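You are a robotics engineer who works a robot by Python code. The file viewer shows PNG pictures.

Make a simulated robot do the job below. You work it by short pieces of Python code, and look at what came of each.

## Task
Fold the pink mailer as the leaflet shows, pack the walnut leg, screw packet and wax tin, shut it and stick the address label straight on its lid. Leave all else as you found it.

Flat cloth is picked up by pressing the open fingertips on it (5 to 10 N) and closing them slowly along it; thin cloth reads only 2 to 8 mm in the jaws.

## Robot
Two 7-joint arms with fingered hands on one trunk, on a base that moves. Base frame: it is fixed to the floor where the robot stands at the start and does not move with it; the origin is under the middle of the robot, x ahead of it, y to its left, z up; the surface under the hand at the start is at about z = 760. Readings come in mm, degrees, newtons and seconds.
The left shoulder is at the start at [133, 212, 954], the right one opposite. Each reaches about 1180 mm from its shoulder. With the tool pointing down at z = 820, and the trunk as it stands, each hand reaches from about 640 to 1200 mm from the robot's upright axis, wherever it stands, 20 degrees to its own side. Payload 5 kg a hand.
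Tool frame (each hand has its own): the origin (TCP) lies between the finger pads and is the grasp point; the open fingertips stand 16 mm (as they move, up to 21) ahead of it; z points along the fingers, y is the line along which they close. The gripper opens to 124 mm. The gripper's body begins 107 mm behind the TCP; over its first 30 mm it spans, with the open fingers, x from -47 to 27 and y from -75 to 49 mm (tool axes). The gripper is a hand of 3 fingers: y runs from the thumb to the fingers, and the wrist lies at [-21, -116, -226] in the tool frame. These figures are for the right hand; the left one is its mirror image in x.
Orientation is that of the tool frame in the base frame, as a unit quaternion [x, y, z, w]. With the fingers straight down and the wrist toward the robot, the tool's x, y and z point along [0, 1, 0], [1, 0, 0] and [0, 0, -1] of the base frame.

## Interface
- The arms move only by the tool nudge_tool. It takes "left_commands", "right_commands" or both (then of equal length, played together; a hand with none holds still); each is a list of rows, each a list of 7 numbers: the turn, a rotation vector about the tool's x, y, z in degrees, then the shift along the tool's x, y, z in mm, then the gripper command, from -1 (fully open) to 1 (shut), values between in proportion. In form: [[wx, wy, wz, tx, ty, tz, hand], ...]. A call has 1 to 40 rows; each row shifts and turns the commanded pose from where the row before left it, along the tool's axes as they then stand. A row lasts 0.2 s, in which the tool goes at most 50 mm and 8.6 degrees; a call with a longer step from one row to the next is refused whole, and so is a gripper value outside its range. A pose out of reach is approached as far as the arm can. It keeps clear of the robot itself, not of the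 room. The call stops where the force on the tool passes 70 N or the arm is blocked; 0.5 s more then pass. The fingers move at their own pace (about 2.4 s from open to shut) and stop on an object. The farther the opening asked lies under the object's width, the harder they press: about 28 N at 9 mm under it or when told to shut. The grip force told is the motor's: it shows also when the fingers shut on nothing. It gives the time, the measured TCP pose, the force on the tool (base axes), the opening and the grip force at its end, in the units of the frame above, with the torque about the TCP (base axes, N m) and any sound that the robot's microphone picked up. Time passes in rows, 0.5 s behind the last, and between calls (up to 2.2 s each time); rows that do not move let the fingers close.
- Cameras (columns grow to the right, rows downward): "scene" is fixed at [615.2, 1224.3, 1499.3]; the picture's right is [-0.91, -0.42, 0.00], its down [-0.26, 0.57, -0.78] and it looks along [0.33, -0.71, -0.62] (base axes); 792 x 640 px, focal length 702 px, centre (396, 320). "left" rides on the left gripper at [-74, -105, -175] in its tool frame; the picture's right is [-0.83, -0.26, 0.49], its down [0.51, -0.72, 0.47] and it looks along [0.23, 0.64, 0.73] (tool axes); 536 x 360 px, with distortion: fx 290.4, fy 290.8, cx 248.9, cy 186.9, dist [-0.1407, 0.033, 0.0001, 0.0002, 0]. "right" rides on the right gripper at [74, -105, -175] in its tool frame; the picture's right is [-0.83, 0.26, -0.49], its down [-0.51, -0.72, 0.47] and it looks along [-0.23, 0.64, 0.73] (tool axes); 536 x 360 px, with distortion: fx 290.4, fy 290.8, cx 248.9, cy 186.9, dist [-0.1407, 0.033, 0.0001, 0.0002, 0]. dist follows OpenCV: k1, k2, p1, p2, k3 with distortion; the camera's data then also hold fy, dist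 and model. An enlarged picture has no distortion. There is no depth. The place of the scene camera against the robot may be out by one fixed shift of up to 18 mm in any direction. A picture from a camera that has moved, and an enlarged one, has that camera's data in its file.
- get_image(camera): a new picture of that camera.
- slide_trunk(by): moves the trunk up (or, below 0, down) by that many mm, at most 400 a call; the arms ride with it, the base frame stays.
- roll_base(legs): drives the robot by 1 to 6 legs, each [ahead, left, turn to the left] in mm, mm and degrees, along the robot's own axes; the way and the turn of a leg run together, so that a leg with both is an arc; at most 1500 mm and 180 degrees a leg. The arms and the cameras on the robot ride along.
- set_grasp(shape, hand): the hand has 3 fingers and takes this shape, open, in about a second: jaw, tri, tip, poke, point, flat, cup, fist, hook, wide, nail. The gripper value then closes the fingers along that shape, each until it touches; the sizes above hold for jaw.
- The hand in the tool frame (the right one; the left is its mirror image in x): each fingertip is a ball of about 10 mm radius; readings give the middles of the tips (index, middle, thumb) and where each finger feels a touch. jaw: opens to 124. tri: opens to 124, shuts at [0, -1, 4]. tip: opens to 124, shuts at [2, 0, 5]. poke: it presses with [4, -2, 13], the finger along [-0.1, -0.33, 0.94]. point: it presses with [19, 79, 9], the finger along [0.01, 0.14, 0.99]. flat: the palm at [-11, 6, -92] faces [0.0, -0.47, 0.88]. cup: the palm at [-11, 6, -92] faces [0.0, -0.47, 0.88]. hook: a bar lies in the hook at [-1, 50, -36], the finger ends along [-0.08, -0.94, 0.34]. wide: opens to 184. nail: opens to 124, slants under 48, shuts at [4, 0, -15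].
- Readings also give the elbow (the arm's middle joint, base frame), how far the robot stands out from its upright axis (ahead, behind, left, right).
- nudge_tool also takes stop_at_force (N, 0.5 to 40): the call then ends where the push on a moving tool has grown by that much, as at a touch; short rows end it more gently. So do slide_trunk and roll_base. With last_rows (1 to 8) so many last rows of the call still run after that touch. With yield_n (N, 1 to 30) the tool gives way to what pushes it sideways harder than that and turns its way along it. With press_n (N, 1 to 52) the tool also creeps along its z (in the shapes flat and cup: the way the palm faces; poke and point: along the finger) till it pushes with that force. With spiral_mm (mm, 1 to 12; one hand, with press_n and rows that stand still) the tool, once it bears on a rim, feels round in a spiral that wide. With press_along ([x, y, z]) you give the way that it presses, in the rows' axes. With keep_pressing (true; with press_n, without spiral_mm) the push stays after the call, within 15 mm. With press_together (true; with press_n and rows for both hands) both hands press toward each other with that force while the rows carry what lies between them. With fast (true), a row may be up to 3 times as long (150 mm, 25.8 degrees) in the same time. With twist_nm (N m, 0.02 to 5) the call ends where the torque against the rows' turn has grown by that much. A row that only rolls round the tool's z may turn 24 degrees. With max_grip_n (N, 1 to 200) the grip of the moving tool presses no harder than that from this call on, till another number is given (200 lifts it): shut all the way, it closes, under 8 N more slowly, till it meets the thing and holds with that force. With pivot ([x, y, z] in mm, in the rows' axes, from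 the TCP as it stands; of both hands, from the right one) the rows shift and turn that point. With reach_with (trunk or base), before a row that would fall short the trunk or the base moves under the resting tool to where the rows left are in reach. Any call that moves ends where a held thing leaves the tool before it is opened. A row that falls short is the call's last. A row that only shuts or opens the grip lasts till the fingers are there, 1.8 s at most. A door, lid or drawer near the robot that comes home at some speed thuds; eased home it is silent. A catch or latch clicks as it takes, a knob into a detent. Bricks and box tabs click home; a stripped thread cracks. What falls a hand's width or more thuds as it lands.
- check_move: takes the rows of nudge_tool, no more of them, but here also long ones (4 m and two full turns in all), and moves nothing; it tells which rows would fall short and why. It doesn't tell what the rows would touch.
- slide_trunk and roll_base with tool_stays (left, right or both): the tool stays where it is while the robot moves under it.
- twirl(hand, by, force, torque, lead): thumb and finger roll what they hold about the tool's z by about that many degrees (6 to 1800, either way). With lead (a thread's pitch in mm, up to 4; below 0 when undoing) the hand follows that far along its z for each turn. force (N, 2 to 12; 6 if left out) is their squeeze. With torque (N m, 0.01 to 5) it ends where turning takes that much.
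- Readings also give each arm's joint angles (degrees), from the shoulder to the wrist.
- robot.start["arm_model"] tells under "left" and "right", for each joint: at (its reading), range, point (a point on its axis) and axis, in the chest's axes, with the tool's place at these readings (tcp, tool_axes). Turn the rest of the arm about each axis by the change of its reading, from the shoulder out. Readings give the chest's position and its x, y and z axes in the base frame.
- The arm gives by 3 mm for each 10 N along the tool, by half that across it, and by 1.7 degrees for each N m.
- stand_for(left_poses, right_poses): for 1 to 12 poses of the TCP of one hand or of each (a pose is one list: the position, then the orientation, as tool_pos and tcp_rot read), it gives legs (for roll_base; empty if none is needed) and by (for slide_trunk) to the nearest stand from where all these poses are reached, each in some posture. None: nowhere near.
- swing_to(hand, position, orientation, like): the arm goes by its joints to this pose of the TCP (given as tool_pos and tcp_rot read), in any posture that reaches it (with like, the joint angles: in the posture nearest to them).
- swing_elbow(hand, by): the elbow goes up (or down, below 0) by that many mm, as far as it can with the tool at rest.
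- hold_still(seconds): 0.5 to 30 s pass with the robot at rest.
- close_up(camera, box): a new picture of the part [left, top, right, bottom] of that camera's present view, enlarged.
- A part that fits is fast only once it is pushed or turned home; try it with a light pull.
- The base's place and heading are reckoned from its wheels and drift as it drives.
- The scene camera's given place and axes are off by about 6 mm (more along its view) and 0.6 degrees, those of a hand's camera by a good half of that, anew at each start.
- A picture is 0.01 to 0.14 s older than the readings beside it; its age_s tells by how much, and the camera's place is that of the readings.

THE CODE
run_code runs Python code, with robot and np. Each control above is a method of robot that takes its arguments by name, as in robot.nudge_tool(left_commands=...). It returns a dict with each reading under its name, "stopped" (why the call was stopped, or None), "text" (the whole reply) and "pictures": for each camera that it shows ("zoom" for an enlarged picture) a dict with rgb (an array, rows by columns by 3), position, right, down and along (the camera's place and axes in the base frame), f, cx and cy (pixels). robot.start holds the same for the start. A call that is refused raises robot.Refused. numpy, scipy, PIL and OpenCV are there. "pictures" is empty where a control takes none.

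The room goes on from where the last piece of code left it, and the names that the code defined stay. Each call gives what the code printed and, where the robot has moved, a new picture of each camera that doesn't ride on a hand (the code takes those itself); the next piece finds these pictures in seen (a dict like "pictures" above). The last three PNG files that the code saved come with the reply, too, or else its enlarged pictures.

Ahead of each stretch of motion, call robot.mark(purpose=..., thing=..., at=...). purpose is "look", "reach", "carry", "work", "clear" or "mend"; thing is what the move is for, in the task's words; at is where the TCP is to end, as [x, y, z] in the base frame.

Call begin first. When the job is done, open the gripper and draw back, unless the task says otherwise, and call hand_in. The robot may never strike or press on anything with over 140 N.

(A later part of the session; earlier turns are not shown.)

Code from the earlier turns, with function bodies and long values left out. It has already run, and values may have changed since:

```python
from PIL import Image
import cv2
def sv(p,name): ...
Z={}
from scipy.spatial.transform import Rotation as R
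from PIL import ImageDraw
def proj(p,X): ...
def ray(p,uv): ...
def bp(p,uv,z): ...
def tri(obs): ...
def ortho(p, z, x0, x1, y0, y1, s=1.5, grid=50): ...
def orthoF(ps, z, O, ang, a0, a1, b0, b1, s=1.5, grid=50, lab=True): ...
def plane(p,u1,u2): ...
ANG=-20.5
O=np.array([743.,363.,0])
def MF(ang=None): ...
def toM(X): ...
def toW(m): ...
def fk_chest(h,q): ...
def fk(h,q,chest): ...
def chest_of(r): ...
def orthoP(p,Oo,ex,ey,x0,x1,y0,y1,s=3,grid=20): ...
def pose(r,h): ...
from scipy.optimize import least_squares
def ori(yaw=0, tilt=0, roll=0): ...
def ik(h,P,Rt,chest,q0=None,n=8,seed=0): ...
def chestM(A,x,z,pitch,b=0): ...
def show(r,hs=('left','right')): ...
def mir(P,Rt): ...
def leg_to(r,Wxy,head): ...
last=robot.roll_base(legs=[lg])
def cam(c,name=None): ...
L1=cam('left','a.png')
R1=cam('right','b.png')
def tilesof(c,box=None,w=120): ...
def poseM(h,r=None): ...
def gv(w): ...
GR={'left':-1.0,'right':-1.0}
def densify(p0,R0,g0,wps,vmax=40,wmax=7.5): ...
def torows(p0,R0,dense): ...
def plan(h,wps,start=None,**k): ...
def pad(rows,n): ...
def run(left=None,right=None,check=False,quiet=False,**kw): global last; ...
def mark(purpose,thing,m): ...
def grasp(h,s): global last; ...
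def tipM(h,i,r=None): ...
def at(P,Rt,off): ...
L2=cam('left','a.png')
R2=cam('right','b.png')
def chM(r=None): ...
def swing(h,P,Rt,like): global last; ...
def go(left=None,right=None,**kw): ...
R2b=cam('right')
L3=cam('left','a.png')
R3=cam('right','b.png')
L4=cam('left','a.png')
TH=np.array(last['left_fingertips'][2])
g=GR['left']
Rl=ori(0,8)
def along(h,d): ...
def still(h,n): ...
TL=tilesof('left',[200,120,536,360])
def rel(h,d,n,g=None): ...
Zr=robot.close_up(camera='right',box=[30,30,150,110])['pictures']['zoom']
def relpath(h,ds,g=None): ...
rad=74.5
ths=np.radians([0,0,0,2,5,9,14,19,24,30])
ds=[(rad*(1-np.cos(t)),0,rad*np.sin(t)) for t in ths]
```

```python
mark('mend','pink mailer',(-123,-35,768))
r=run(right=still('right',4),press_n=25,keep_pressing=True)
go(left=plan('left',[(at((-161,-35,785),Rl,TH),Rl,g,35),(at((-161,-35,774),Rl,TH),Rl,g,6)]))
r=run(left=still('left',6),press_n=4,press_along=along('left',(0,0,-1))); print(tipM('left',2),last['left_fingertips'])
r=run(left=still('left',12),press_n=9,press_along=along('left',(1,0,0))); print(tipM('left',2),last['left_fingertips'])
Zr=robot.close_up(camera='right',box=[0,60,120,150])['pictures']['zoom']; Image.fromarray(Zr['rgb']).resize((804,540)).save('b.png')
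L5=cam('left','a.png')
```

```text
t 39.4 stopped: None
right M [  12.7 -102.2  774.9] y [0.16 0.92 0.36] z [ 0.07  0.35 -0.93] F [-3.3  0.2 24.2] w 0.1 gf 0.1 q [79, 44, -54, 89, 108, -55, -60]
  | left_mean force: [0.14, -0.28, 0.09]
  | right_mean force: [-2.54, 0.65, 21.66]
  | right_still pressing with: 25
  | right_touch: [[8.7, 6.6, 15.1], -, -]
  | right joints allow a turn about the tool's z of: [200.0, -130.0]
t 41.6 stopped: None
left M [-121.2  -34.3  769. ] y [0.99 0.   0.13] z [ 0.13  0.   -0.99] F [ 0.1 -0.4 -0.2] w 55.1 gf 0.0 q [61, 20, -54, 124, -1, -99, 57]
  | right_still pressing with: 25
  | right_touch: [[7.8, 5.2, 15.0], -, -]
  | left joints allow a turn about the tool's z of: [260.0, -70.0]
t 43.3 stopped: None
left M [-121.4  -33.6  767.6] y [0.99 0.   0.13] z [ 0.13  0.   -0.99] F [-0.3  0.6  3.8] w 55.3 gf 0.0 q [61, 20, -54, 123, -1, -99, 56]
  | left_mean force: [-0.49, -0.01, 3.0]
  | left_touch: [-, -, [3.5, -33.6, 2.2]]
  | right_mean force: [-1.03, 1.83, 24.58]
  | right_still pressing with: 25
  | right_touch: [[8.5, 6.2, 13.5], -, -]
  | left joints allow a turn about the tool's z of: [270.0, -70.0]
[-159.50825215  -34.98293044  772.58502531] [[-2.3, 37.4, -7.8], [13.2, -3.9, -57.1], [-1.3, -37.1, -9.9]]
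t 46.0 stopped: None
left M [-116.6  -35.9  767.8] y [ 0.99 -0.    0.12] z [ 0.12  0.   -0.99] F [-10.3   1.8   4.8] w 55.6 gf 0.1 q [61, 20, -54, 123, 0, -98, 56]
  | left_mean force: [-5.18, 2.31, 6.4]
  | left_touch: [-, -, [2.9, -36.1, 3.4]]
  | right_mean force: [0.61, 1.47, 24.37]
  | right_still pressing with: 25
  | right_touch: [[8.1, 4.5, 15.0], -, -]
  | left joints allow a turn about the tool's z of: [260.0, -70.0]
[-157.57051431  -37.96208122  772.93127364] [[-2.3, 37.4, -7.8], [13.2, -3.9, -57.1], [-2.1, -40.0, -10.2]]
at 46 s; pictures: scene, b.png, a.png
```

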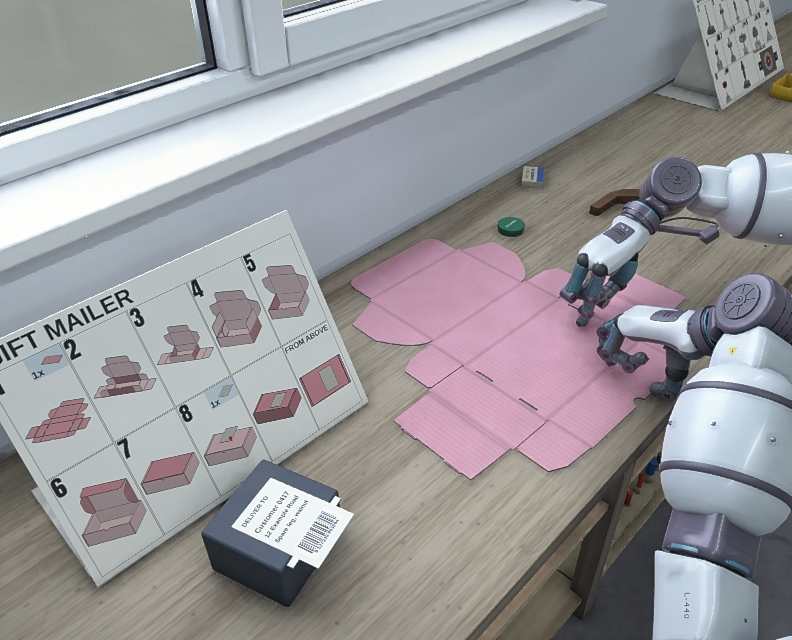

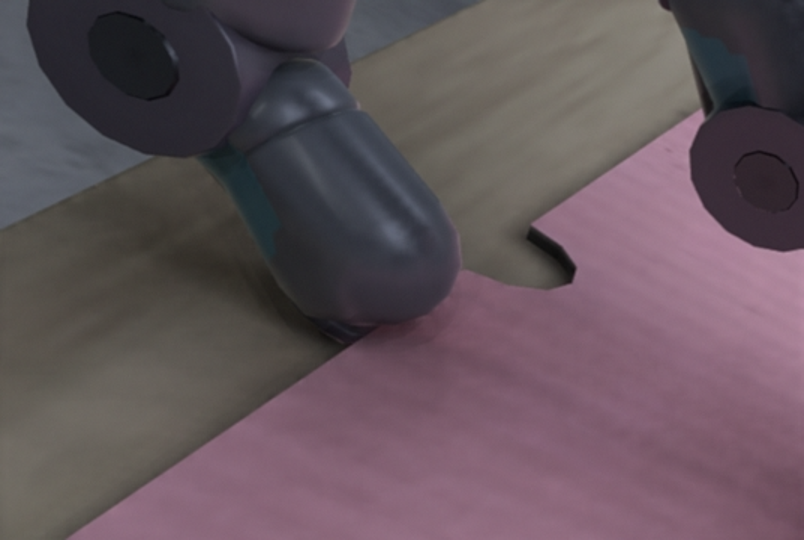

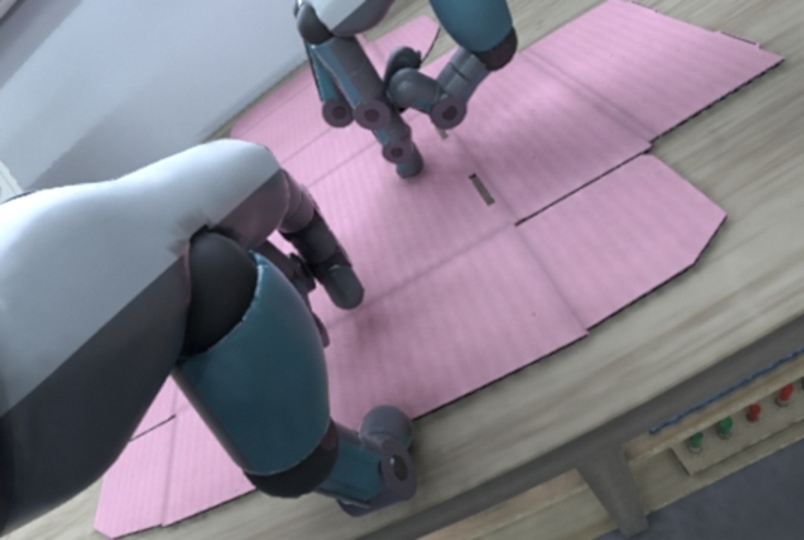

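```python
def arc_front(th0,ths,F):
    t0=np.radians(th0); ds=[(rad*(np.cos(t0)-np.cos(t)),0,rad*(np.sin(t)-np.sin(t0))) for t in np.radians(ths)]
    tm=np.radians((th0+ths[-1])/2)
    r=run(left=relpath('left',ds),press_n=F,press_along=along('left',(np.cos(tm),0,-np.sin(tm))))
    print(tipM('left',2),last['left_fingertips'])
mark('work','pink mailer',(-115,-35,781))
arc_front(0,[.5,1,1.5,2,3,4,5.5,7,8.5,10],9)
Zr=robot.close_up(camera='right',box=[0,40,120,130])['pictures']['zoom']; Image.fromarray(Zr['rgb']).resize((804,540)).save('b.png')
L5=cam('left','a.png')
```

```text
t 48.5 stopped: None
left M [-115.3  -35.4  776.6] y [ 0.99 -0.    0.13] z [ 0.13  0.   -0.99] F [-9.4 -0.1 -2.1] w 55.7 gf 0.1 q [62, 20, -53, 123, 0, -99, 56]
  | left_touch: [-, -, [4.1, -34.3, 2.8]]
  | right_still pressing with: 25
  | right_touch: [[8.1, 4.4, 15.1], -, -]
  | left joints allow a turn about the tool's z of: [260.0, -70.0]
[-155.22055546  -36.08135065  781.84590959] [[-2.3, 37.4, -7.8], [13.2, -3.9, -57.1], [-0.7, -38.9, -10.4]]
at 49 s; pictures: scene, b.png, a.png
```

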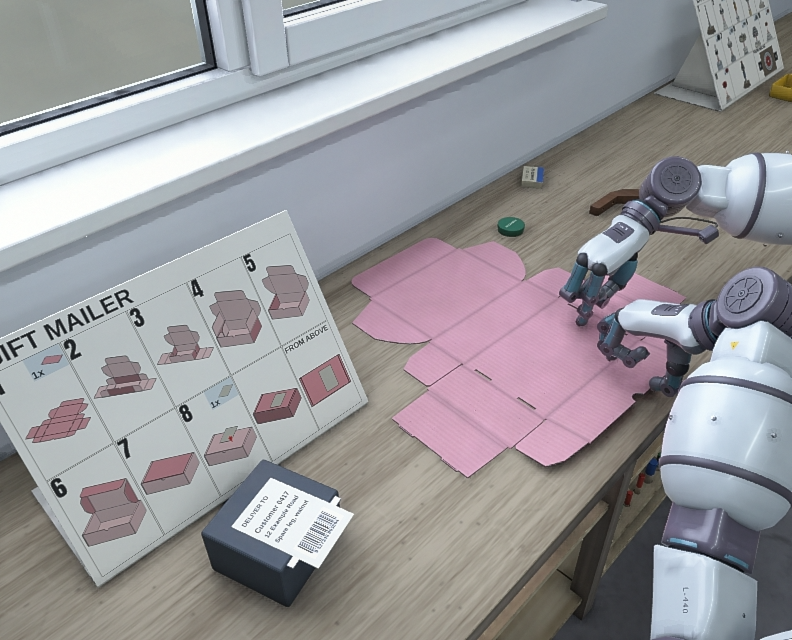

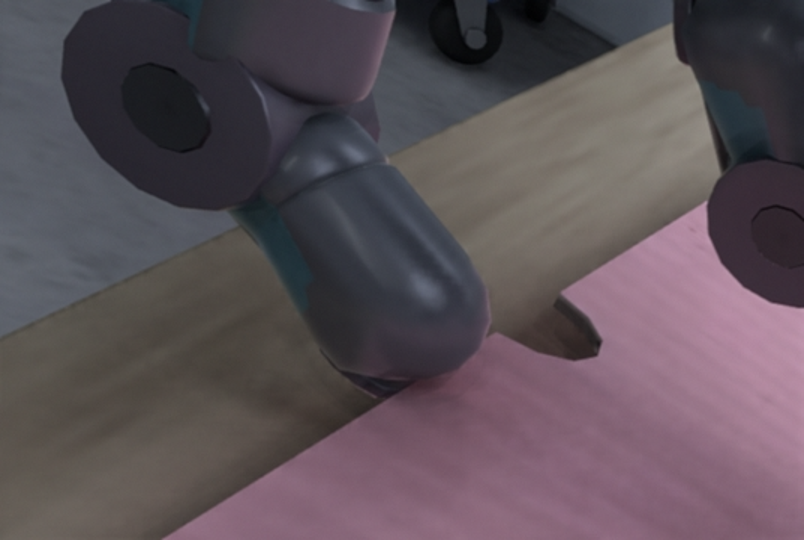

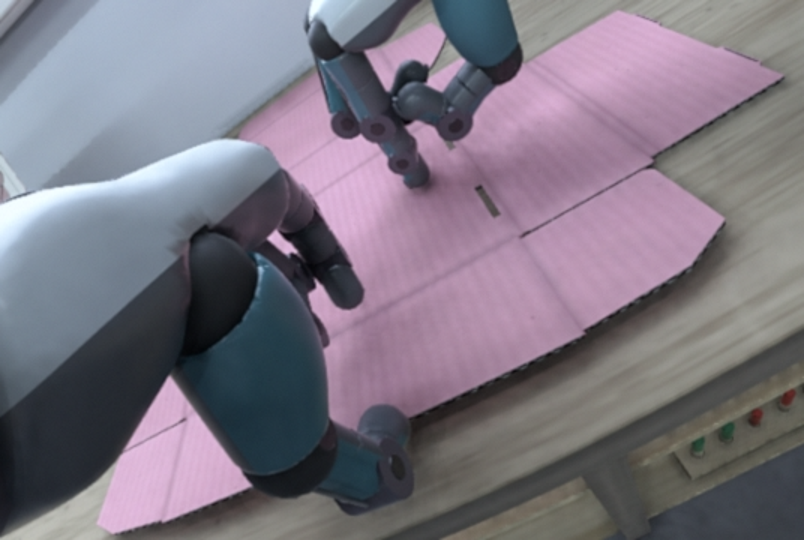

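```python
mark('work','pink mailer',(-103,-35,810))
arc_front(8,[9,11,13,15,17.5,20,22.5,25,28,31,34],10)
r=robot.hold_still(seconds=0.5); show(r,['left'])
R5=cam('right','b.png');L5=cam('left','a.png')
```

```text
t 51.2 stopped: None
left M [-92.1 -35.9 807.1] y [ 0.99 -0.    0.14] z [ 0.14  0.   -0.99] F [0.  0.  0.6] w 54.8 gf 0.0 q [64, 18, -51, 122, 2, -101, 54]
  | right_still pressing with: 25
  | right_touch: [[8.9, -0.8, 12.9], -, -]
  | left joints allow a turn about the tool's z of: [260.0, -70.0]
[-131.21242008  -37.61403762  811.53523907] [[-2.3, 37.4, -7.8], [13.2, -3.9, -57.1], [-1.7, -38.1, -9.7]]
t 51.7 stopped: None
left M [-91.7 -34.  806.2] y [0.99 0.   0.14] z [ 0.14  0.   -0.99] F [ 0.6 -0.2  0.1] w 54.8 gf 0.0 q [64, 18, -51, 122, 2, -101, 54]
  | left_mean force: [-0.24, -0.69, 0.09]
  | right_mean force: [-3.5, 6.3, 23.68]
  | right_still pressing with: 25
  | right_touch: [[10.3, -3.0, 11.9], -, -]
at 52 s; pictures: scene, b.png, a.png
```

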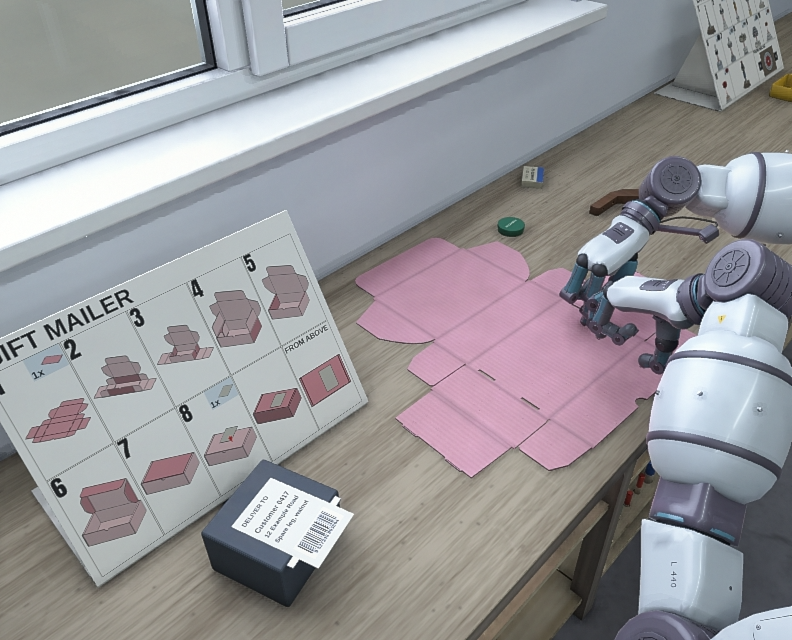

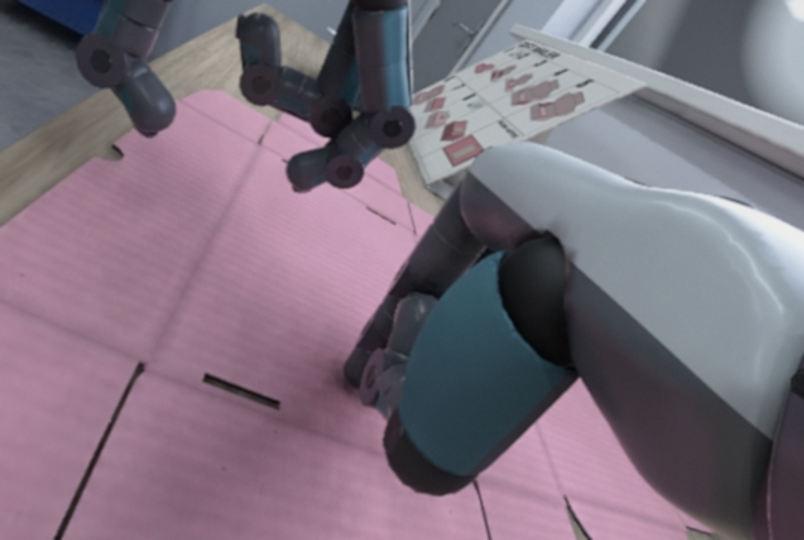

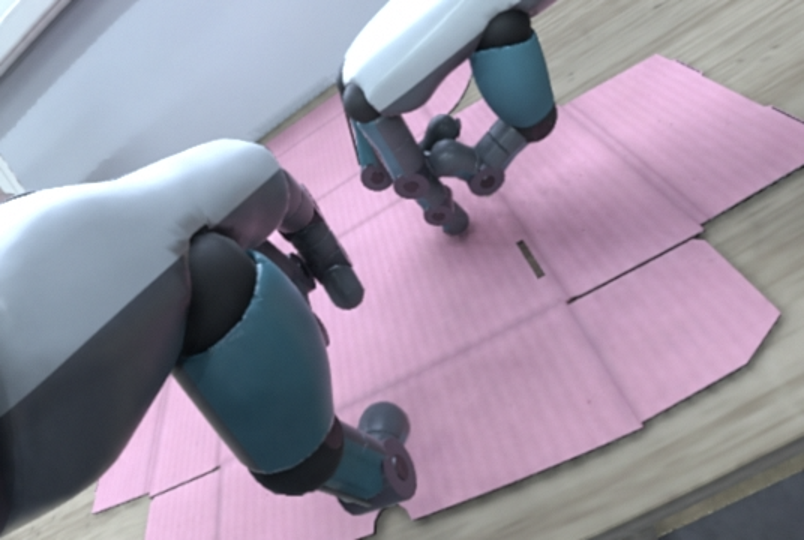

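```python
from scipy import ndimage as ndi
ZT=763.0
D=dict(A=79.5,B=124.6,Hf=75.5,Hb=76.3,Bw=123.3,E=75.3,So=77.0,St=6.7,Si=74.0,Ld=154.5,Bl=114.8,Du=67.0,Tk=69.5,Bt=110.5)
def rotax(p,ax,deg):
    T=np.eye(4); Q=R.from_rotvec(np.array(ax,float)*np.radians(deg)).as_matrix(); T[:3,:3]=Q; T[:3,3]=np.array(p,float)-Q@np.array(p,float); return T
def panels(st,D=D):
    g=lambda k: st.get(k,0.0); A,B=D['A'],D['B']
    T0=np.eye(4); T0[:3,:3]=R.from_euler('z',g('yaw'),degrees=True).as_matrix(); T0[:3,3]=[g('a'),g('b'),ZT+g('dz')]
    if g('pitch'): T0=T0@rotax((g('piv'),0,0),(0,-1,0),g('pitch'))
    P={}
    P['base']=(T0,[(A,B),(A,-B),(-A,-B),(-A,B)],[0,0,0,0])
    Tf=T0@rotax((-A,0,0),(0,1,0),g('f')); Tb=T0@rotax((A,0,0),(0,-1,0),g('k'))
    f=A+D['Hf']; k=A+D['Hb']; Bw=D['Bw']; e=Bw+D['E']
    P['f']=(Tf,[(-A,Bw),(-f,Bw),(-f,11),(-f+8,8),(-f+11,0),(-f+8,-8),(-f,-11),(-f,-Bw),(-A,-Bw)],[0,1,0,0,0,0,1,0,0])
    P['k']=(Tb,[(A,Bw),(k,Bw),(k,-Bw),(A,-Bw)],[0,0,0,0])
    Tl=Tb@rotax((k,0,0),(0,-1,0),g('lid')); l=k+D['Ld']; Bl=D['Bl']
    P['lid']=(Tl,[(k,Bl),(l,Bl),(l,-Bl),(k,-Bl)],[0,0,0,0])
    t=l+D['Tk']; Bt=D['Bt']
    P['t']=(Tl@rotax((l,0,0),(0,-1,0),g('t')),[(l,Bt),(t-22,Bt),(t-6.5,Bt-6.5),(t,Bt-22),(t,-Bt+22),(t-6.5,-Bt+6.5),(t-22,-Bt),(l,-Bt)],[1,0,0,1,0,0,1,0])
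    for s,n in ((1,'L'),(-1,'R')):
        for sg,T,nm,h in ((-1,Tf,'ef',f),(1,Tb,'ek',k)):
            P[nm+n]=(T@rotax((0,s*Bw,0),(s,0,0),g(nm+n)),[(sg*(A+3),s*Bw),(sg*(A+3),s*(e-4)),(sg*(A+7),s*e),(sg*(h-18.5),s*e),(sg*(h-6),s*(e-25)),(sg*(h-2),s*Bw)],[0,0,1,1,1,0])
        du=Bl+D['Du']
        P['d'+n]=(Tl@rotax((0,s*Bl,0),(s,0,0),g('d'+n)),[(k+2,s*Bl),(k+6,s*(Bl+17)),(k+19,s*(Bl+34)),(k+39,s*(Bl+50)),(k+67,s*du),(l-30,s*du),(l-7,s*Bl)],[0,0,0,0,1,1,0])
        To=T0@rotax((0,s*B,0),(s,0,0),g('o'+n)); b1=B+D['So']; b2=b1+D['St']; b3=b2+D['Si']
        P['o'+n]=(To,[(A+1,s*B),(A+1,s*b1),(-A-1,s*b1),(-A-1,s*B)],[0,0,0,0])
        Ts=To@rotax((0,s*b1,0),(s,0,0),g('i'+n)/2); Ti=Ts@rotax((0,s*b2,0),(s,0,0),g('i'+n)/2)
        P['i'+n]=(Ti,[(77,s*b2),(73.5,s*b3),(-73.5,s*b3),(-77,s*b2)],[1,0,1,0])
        for sg in (1,-1):
            P['slot%d'%sg+n]=(T0,[(sg*26,s*117.8),(sg*58.3,s*117.8),(sg*58.3,s*122.2),(sg*26,s*122.2)],[0,1,0,1])
    return P
def pts3(T,poly): 
    q=np.array([[x,y,0,1] for x,y in poly],float); return (q@T.T)[:,:3]
CAL={'left':np.zeros(6),'right':np.zeros(6),'scene':np.zeros(6)}
def corr(p,c,cal=None):
    x=(cal or CAL)[c]; Rc=np.stack([p['right'],p['down'],p['along']],1); U,_,Vt=np.linalg.svd(Rc); Rc=U@Vt
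    q=dict(p); q['position']=p['position']+Rc@x[:3]; Rn=Rc@R.from_rotvec(np.radians(x[3:])).as_matrix()
    q['right'],q['down'],q['along']=Rn.T; return q
def pinkmask(rgb):
    a=rgb.astype(float); return ndi.gaussian_filter(((a[...,0]+a[...,2])/2-a[...,1])/(a.sum(2)/3+15)*((a.sum(2)>200)),0.5)
def sdf(p,thr=None):
    m=pinkmask(p['rgb']); k=3
    m=cv2.resize(m,None,fx=k,fy=k,interpolation=cv2.INTER_CUBIC); thr=thr or 0.5*np.percentile(m[m>0.08],40)
    b=m>thr; return (ndi.distance_transform_edt(~b)-ndi.distance_transform_edt(b))/k
def outline(st,D=D,names=None,step=8):
    X=[]
    for n,(T,poly,fl) in panels(st,D).items():
        if n.startswith('slot') or (names and n not in names): continue
        q=pts3(T,poly)
        for i,f in enumerate(fl):
            if f:
                a,b=q[i],q[(i+1)%len(q)]; m=max(2,int(np.linalg.norm(b-a)/step)) if step<0 else 7
                X+= [a+(b-a)*t for t in np.linspace(.1,.9,m)]
        if n in('iL','iR'):
            a,b=q[1],q[2]; X+=[a+(b-a)*t for t in (.04,.08,.4,.5,.6,.92,.96)]
    return np.array(X)
def look(sd,uv):
    k=3; H,W=sd.shape; u=uv[:,0]*k-.5; v=uv[:,1]*k-.5
    ok=(u>6)&(u<W-7)&(v>6)&(v<H-7)
    return np.where(ok,ndi.map_coordinates(sd,[np.clip(v,0,H-1),np.clip(u,0,W-1)],order=1),np.nan)
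def overlay(p,c,st,name=None,s=1.5,cal=None,extra=()):
    q=corr(p,c,cal); I=Image.fromarray(p['rgb']).resize((int(p['rgb'].shape[1]*s),int(p['rgb'].shape[0]*s)),Image.BICUBIC); Dr=ImageDraw.Draw(I)
    for n,(T,poly,fl) in (panels(st).items() if st is not None else []):
        X=pts3(T,poly)
        for i in range(len(X)):
            seg=toW(np.linspace(X[i],X[(i+1)%len(X)],8)); uv=proj(q,seg)*s
            d=seg-q['position']; okk=(d@q['along'])/np.linalg.norm(d,axis=1)>0.5
            if okk.all(): Dr.line([tuple(x) for x in uv],fill=(0,200,0),width=1)
    for X in extra:
        u,v=proj(q,toW(X))*s; Dr.ellipse([u-3,v-3,u+3,v+3],outline=(255,0,0))
    if name: I.save(name)
    return I
views=[(L1,'left'),(R1,'right'),(L2,'left'),(R2,'right'),(R2b,'right'),(L3,'left'),(R3,'right'),(L4,'left'),(Z['a'],'scene')]
SD=[sdf(p) for p,c in views]
keys=['Hf','Hb','E','Si','Ld','Du','Tk','Bt']
def unpack(x):
    st=dict(a=x[0],b=x[1],yaw=x[2]); cal={'left':x[3:9],'right':x[9:15],'scene':x[15:21]}; d=dict(D)
    for k,v in zip(keys,x[21:]): d[k]=D[k]+v
    return st,cal,d
def res(x,masks=None):
    st,cal,d=unpack(x); X=toW(outline(st,d)); out=[]
    for (p,c),sd in zip(views,SD):
        q=corr(p,c,cal); dd=X-q['position']; e=look(sd,proj(q,X)); e[(dd@q['along'])/np.linalg.norm(dd,axis=1)<0.6]=np.nan; out.append(e)
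    out=np.concatenate(out)
    if masks is None: return out
    return np.r_[np.nan_to_num(out[masks]),x[3:6]/3,x[6:9]/.35,x[9:12]/3,x[12:15]/.35,x[15:18]/12,x[18:21]/.6,x[21:]/1.5]
x=np.zeros(21+len(keys)); x[:3]=[2,-6,-1]
for th,fs in ((14,4),(6,2),(3,1),(1.5,.5)):
    e=res(x); m=np.abs(np.nan_to_num(e,nan=99))<th
    x=least_squares(res,x,args=(m,),loss='soft_l1',f_scale=fs,diff_step=None,x_scale=1.0).x
    print(th,m.sum(),np.nanstd(res(x)[m]).round(2))
st0,cal,d=unpack(x); print(st0,{k:v.round(2) for k,v in cal.items()},{k:round(d[k],1) for k in keys})
overlay(L2,'left',st0,'a.png',cal=cal);overlay(R2,'right',st0,'b.png',cal=cal);overlay(R3,'right',st0,'c.png',cal=cal)
```

```text
14 1075 2.96
6 997 1.17
3 956 0.69
1.5 907 0.5
{'a': np.float64(-0.46598907655249133), 'b': np.float64(-6.939437919591573), 'yaw': np.float64(-0.6445352092771258)} {'left': array([-2.81,  4.09, -3.9 , -0.48,  0.  , -0.38]), 'right': array([ 2.91,  0.17,  1.29, -0.17, -0.19, -0.05]), 'scene': array([  5.44, -11.09,  -0.48,  -0.21,  -0.34,   0.85])} {'Hf': np.float64(75.6), 'Hb': np.float64(76.2), 'E': np.float64(75.2), 'Si': np.float64(73.9), 'Ld': np.float64(155.4), 'Du': np.float64(66.8), 'Tk': np.float64(68.9), 'Bt': np.float64(111.0)}
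at 52 s; pictures: a.png, b.png, c.png
```

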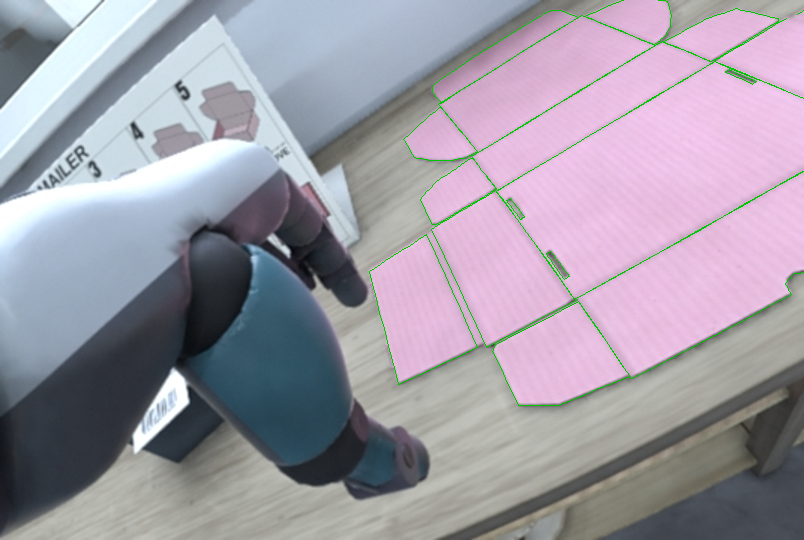

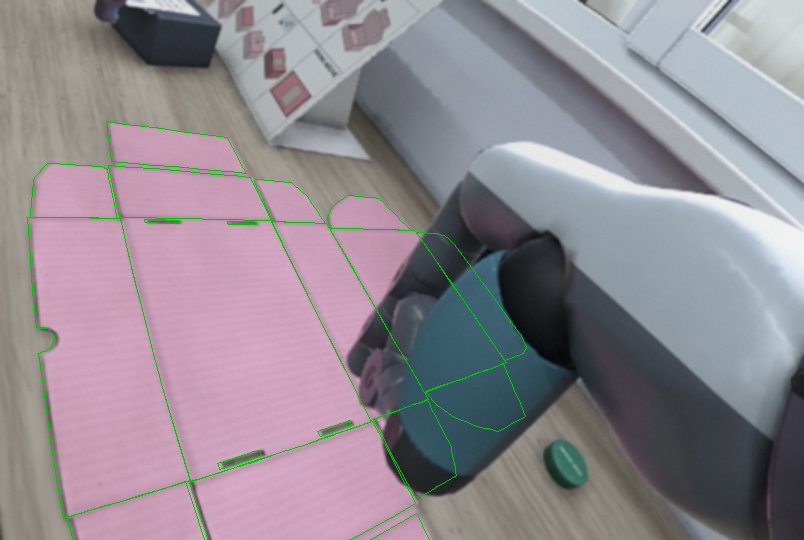

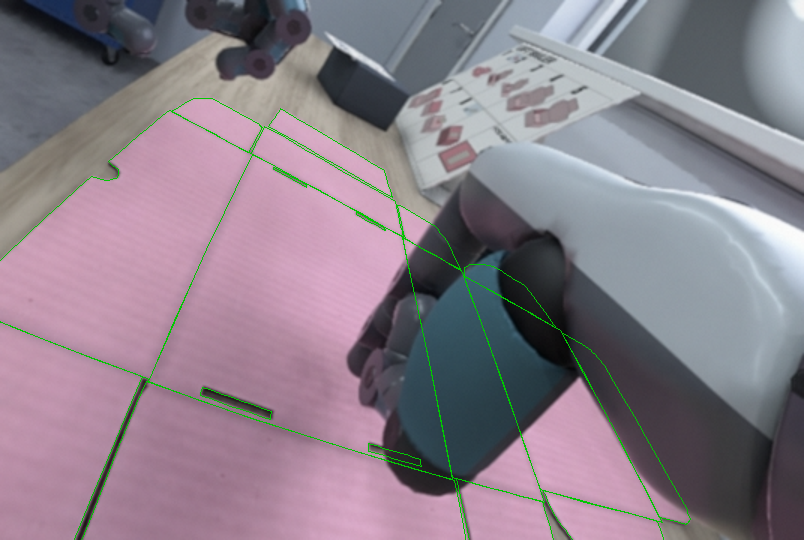

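```python
CAL.update(cal); D.update(d)
def fit(st,free,views,names=None,ths=((12,4),(5,2),(2.5,1),(1.5,.5))):
    sds=[sdf(p) for p,c in views]; qs=[corr(p,c) for p,c in views]
    def rs(x,m=None):
        s={**st,**dict(zip(free,x))}; X=toW(outline(s,names=names)); out=[]
        for q,sd in zip(qs,sds):
            dd=X-q['position']; e=look(sd,proj(q,X)); e[(dd@q['along'])/np.linalg.norm(dd,axis=1)<0.6]=np.nan; out.append(e)
        out=np.concatenate(out)
        return out if m is None else np.r_[np.nan_to_num(out[m]),(x-x0)*0.01]
    x0=np.array([st.get(k,0.) for k in free],float); x=x0.copy()
    for th,fs in ths:
        m=np.abs(np.nan_to_num(rs(x),nan=99))<th
        x=least_squares(rs,x,args=(m,),loss='soft_l1',f_scale=fs).x
    s={**st,**{k:round(float(v),1) for k,v in zip(free,x)}}; print('fit',{k:s[k] for k in free},'n',m.sum(),'sd',np.nanstd(rs(x)[m]).round(2)); return s
def allcams():
    return [(cam('left'),'left'),(cam('right'),'right'),(robot.get_image(camera='scene')['pictures']['scene'],'scene')]
def ov(V,st,extra=()):
    for (p,c),n in zip(V,'abc'): overlay(p,c,st,n+'.png',s=1.5 if c!='scene' else 1.3,extra=extra)
def bpM(p,c,uv,z): return toM(bp(corr(p,c),uv,z))
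V=allcams(); ST=fit(st0,['a','b','yaw'],V); ov(V,ST)
print('table edge',[bpM(L2,'left',np.array(u)/1.5,760.5).round(1) for u in [(450,528),(640,432),(800,358)]],[bpM(R1,'right',np.array(u)/1.5,760.5).round(1) for u in [(0,487),(120,538)]])
for k,(h,P,Rt) in {'under':('left',(-235,20,780),ori(0,35)),'over':('left',(-140,20,850),ori(0,35)),'pinch':('left',(-210,20,820),ori(0,10)),'hold':('right',(-122,-100,775),ori(80,30))}.items():
    b=ik(h,np.array(P,float),Rt,chM(),np.array(last[h+'_joint angles']),n=2); print(k,[(round(m),q.round().astype(int).tolist()) for m,q in b])
```

```text
fit {'a': -1.7, 'b': -11.4, 'yaw': -2.2} n 275 sd 0.51
table edge [array([-192.5,  269. ,  760.5]), array([-186. ,  132. ,  760.5]), array([-190.1,   30.3,  760.5])] [array([-191.7,  -39.6,  760.5]), array([-189.7, -144. ,  760.5])]
under [(4, [40, 31, -62, 140, -44, -84, 63]), (4, [17, 15, -41, 140, -46, -64, 43])]
over [(7, [53, 29, -56, 137, -28, -87, 58]), (7, [35, 13, -38, 137, -32, -75, 37])]
pinch [(3, [52, 22, -48, 141, -7, -107, 50]), (3, [35, 4, -33, 141, -20, -101, 24])]
hold [(36, [64, 56, -50, 108, -64, 43, 115]), (36, [57, 51, -39, 108, 109, -49, -62])]
at 52 s; pictures: a.png, b.png, c.png
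```

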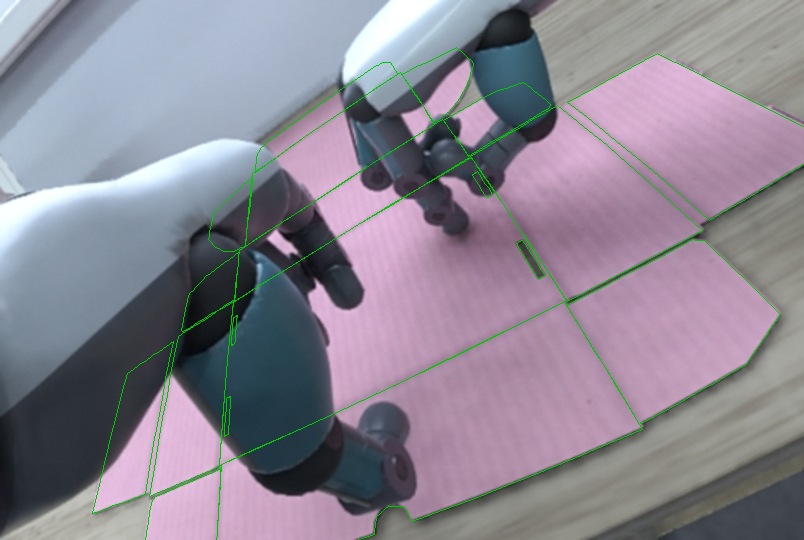

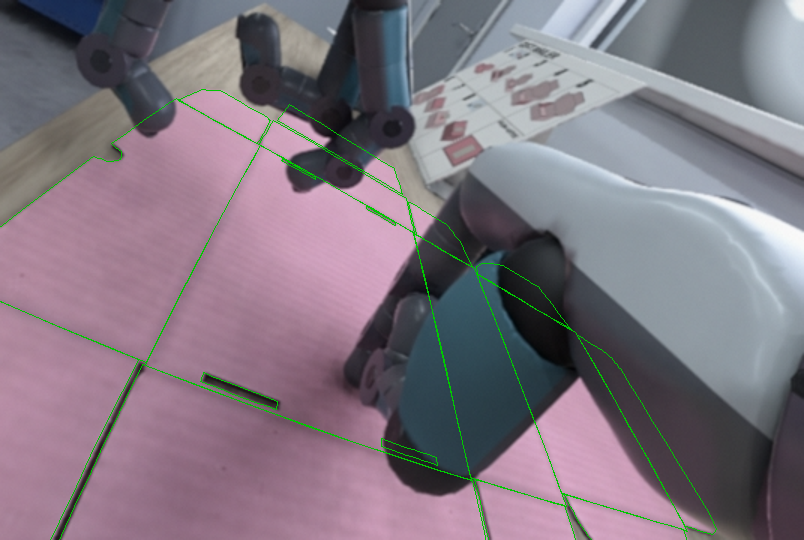

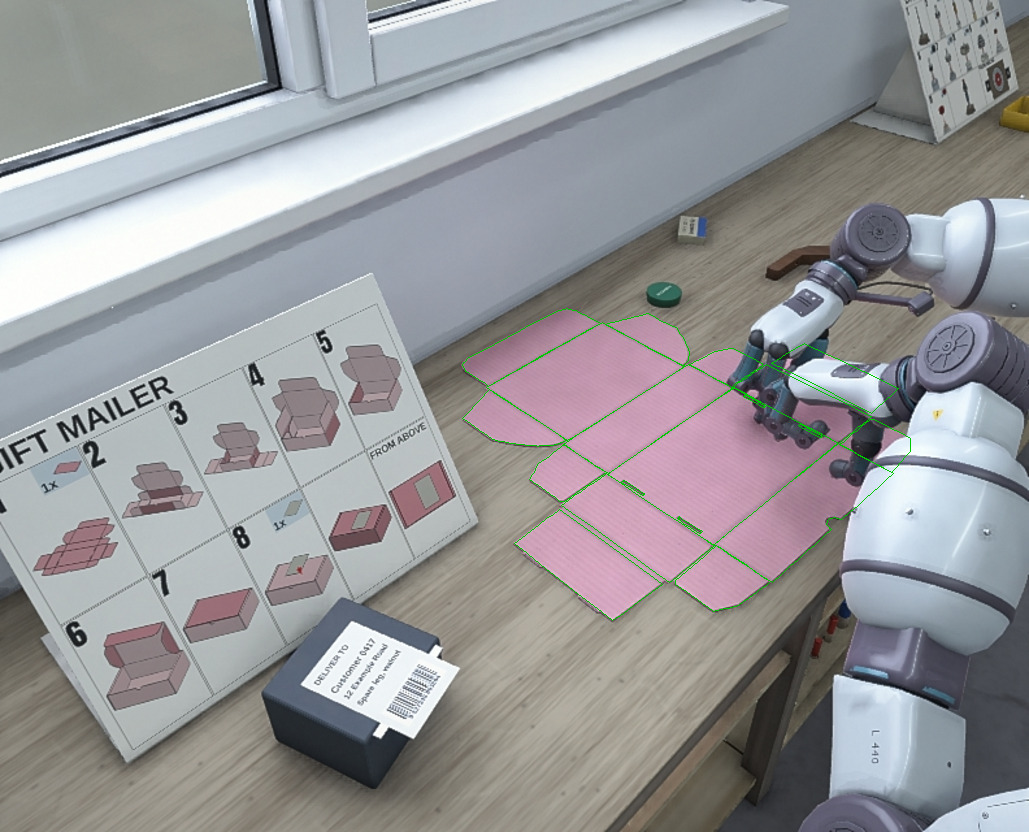

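```python
mark('work','pink mailer',(-118,-102,775))
tip=tipM('right',0); Rr=ori(80,29); off=np.array(last['right_fingertips'][0]); print(tip,off)
rr=plan('right',[(at(tip,Rr,off),Rr,-1)],wmax=3)+still('right',4)
r=run(right=rr,press_n=11,press_along=(Rr.T@[0,0,-1]).tolist(),keep_pressing=True); print(tipM('right',0),last['right_fingertips'])
```

```text
[   5.28038381 -105.29756585  772.07488338] [ 4.7 -4.5  2.1]
t 53.6 stopped: None
right M [  11.8 -103.6  775. ] y [0.15 0.86 0.48] z [ 0.09  0.47 -0.88] F [-3.5 -2.1 10.5] w 0.1 gf 0.0 q [74, 43, -49, 87, 115, -55, -68]
  | left_mean force: [0.09, 0.23, -0.34]
  | right_mean force: [-2.13, 1.1, 9.87]
  | right_still pressing with: 11
  | right_touch: [[9.1, -1.9, 12.4], -, -]
  | right joints allow a turn about the tool's z of: [30.0, -130.0]
[   5.64508655 -106.45821744  770.01638092] [[5.6, -5.8, 2.5], [-13.4, -4.7, -56.4], [8.4, -4.8, -50.4]]
at 54 s; pictures: scene
```

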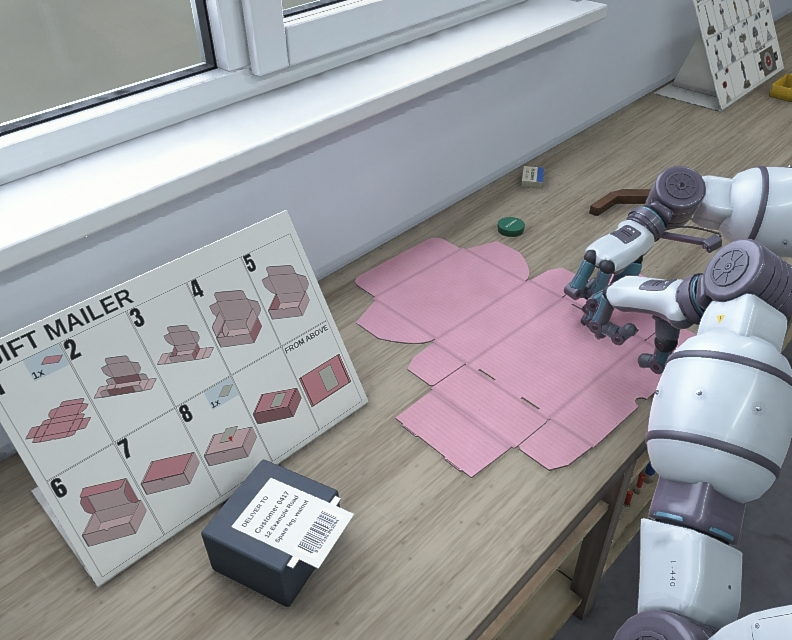

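```python
r=robot.roll_base(legs=[[-130,0,0]]); last={**last,**r}; show(last); print(last['robot x, y, heading'])
V=allcams(); ST=fit({**ST,'a':ST['a']-128},['a','b','yaw'],V,ths=((25,8),(12,4),(5,2),(2.5,1),(1.5,.5))); ov(V,ST)
```

```text
t 55.5 stopped: None
left M [-219.4  -36.1  804.2] y [ 0.99 -0.    0.14] z [ 0.14  0.   -0.99] F [0.5 0.1 0.1] w 54.8 gf 0.0 q [64, 18, -51, 122, 2, -101, 54]
right M [-117.7 -103.9  772.4] y [0.15 0.86 0.48] z [ 0.09  0.47 -0.88] F [-1.2 -1.3  7.8] w 0.1 gf 0.0 q [74, 43, -49, 87, 115, -54, -68]
  | right_touch: [[5.1, -2.9, 9.9], -, -]
[-77.2, 674.2, -20.7]
fit {'a': -128.9, 'b': -9.6, 'yaw': -1.5} n 16 sd 0.82
at 56 s; pictures: scene, a.png, b.png, c.png
```

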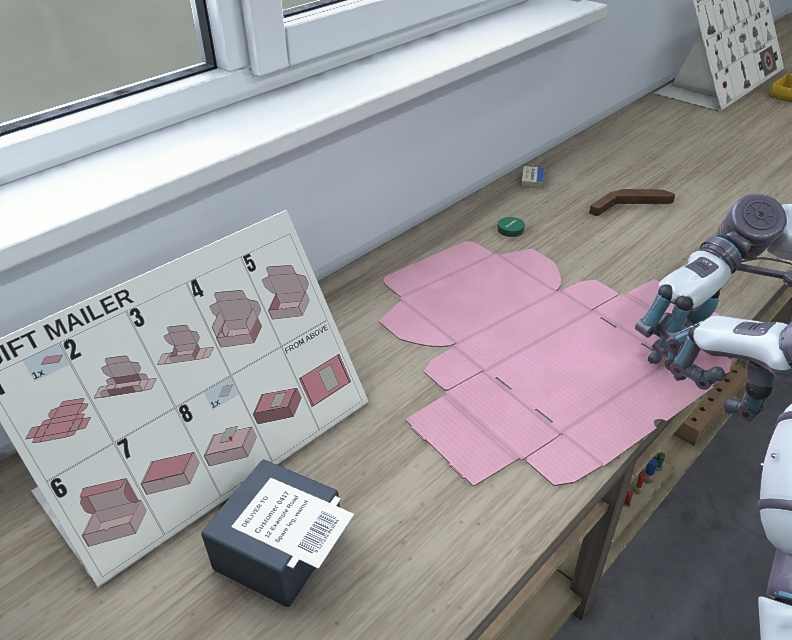

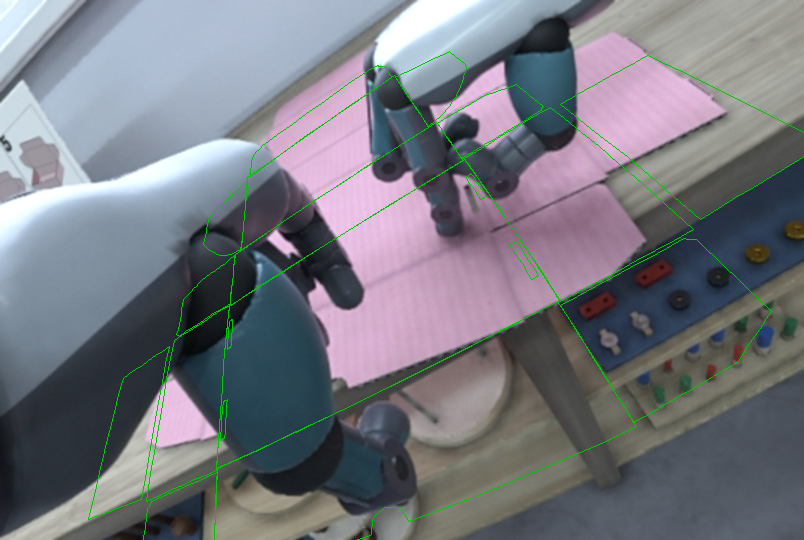

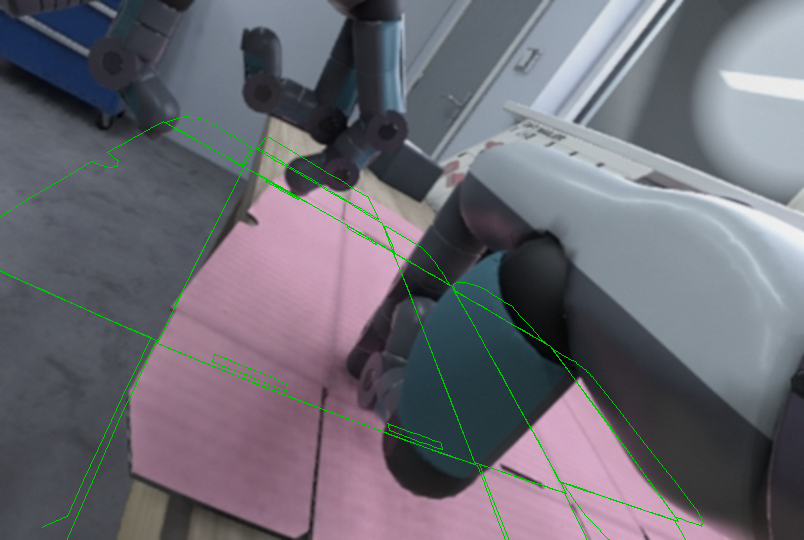

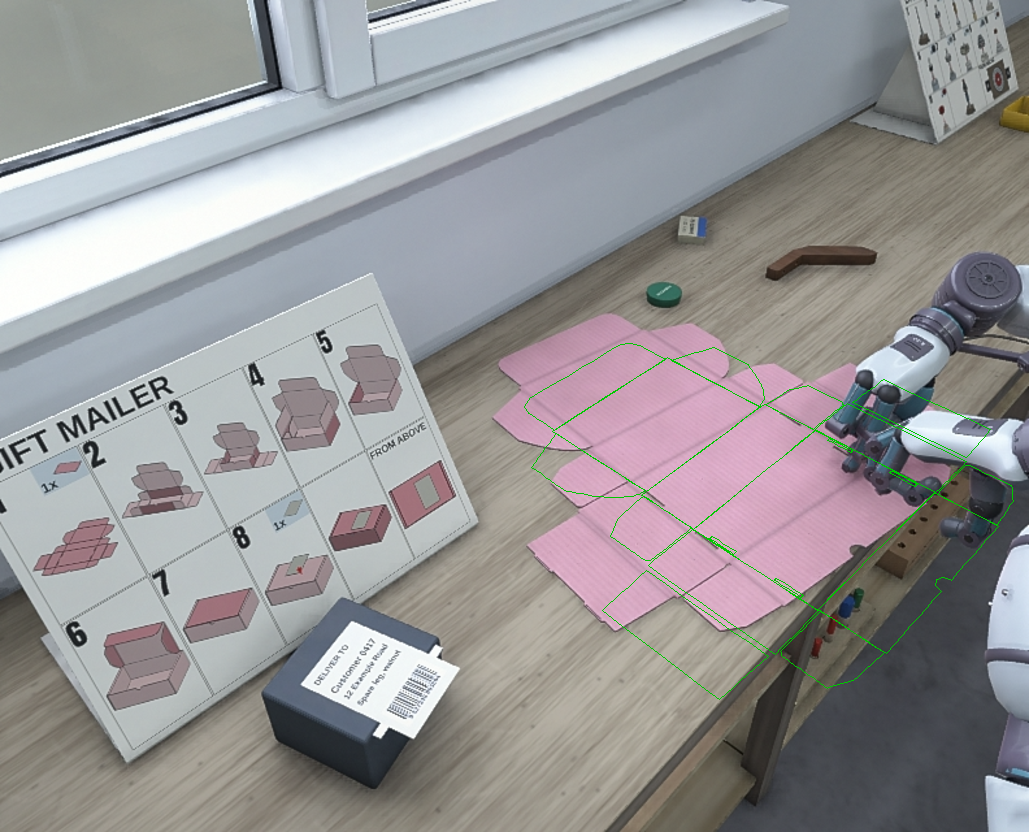

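```python
Sc=V[2][0]
c1=bpM(Sc,'scene',(405,421),763); c2=bpM(Sc,'scene',(472,484),763); c3=bpM(Sc,'scene',(380,323),763); print(c1,c2,c3)
yaw=np.degrees(np.arctan2(*(c1-c2)[[1,0]])); mid=(c1+c2)/2; y=np.radians(yaw)
ST=fit(dict(a=mid[0]+282*np.sin(y),b=mid[1]-282*np.cos(y),yaw=yaw),['a','b','yaw'],V,ths=((20,8),(12,4),(5,2),(2.5,1),(1.5,.5))); ov(V,ST)
print(fit(ST,['a','b','yaw'],V[:2]),fit(ST,['a','b','yaw'],V[2:])); print(last['right_fingertips'],tipM('right',0))
```

```text
[ 69.12757145 262.46766053 763.        ] [-71.74300223 280.84575421 763.        ] [255.44491942 132.71639612 763.        ]
fit {'a': -42.0, 'b': -8.5, 'yaw': -8.2} n 290 sd 0.75
fit {'a': -41.2, 'b': -9.3, 'yaw': -8.5} n 127 sd 0.53
fit {'a': -43.1, 'b': -7.7, 'yaw': -8.3} n 168 sd 0.34
{'a': -41.2, 'b': -9.3, 'yaw': -8.5} {'a': -43.1, 'b': -7.7, 'yaw': -8.3}
[[4.7, 0.0, 3.6], [-13.4, -4.7, -56.4], [7.1, -5.3, -49.0]] [-121.97916876 -101.35856178  769.22506204]
at 56 s; pictures: a.png, b.png, c.png
```

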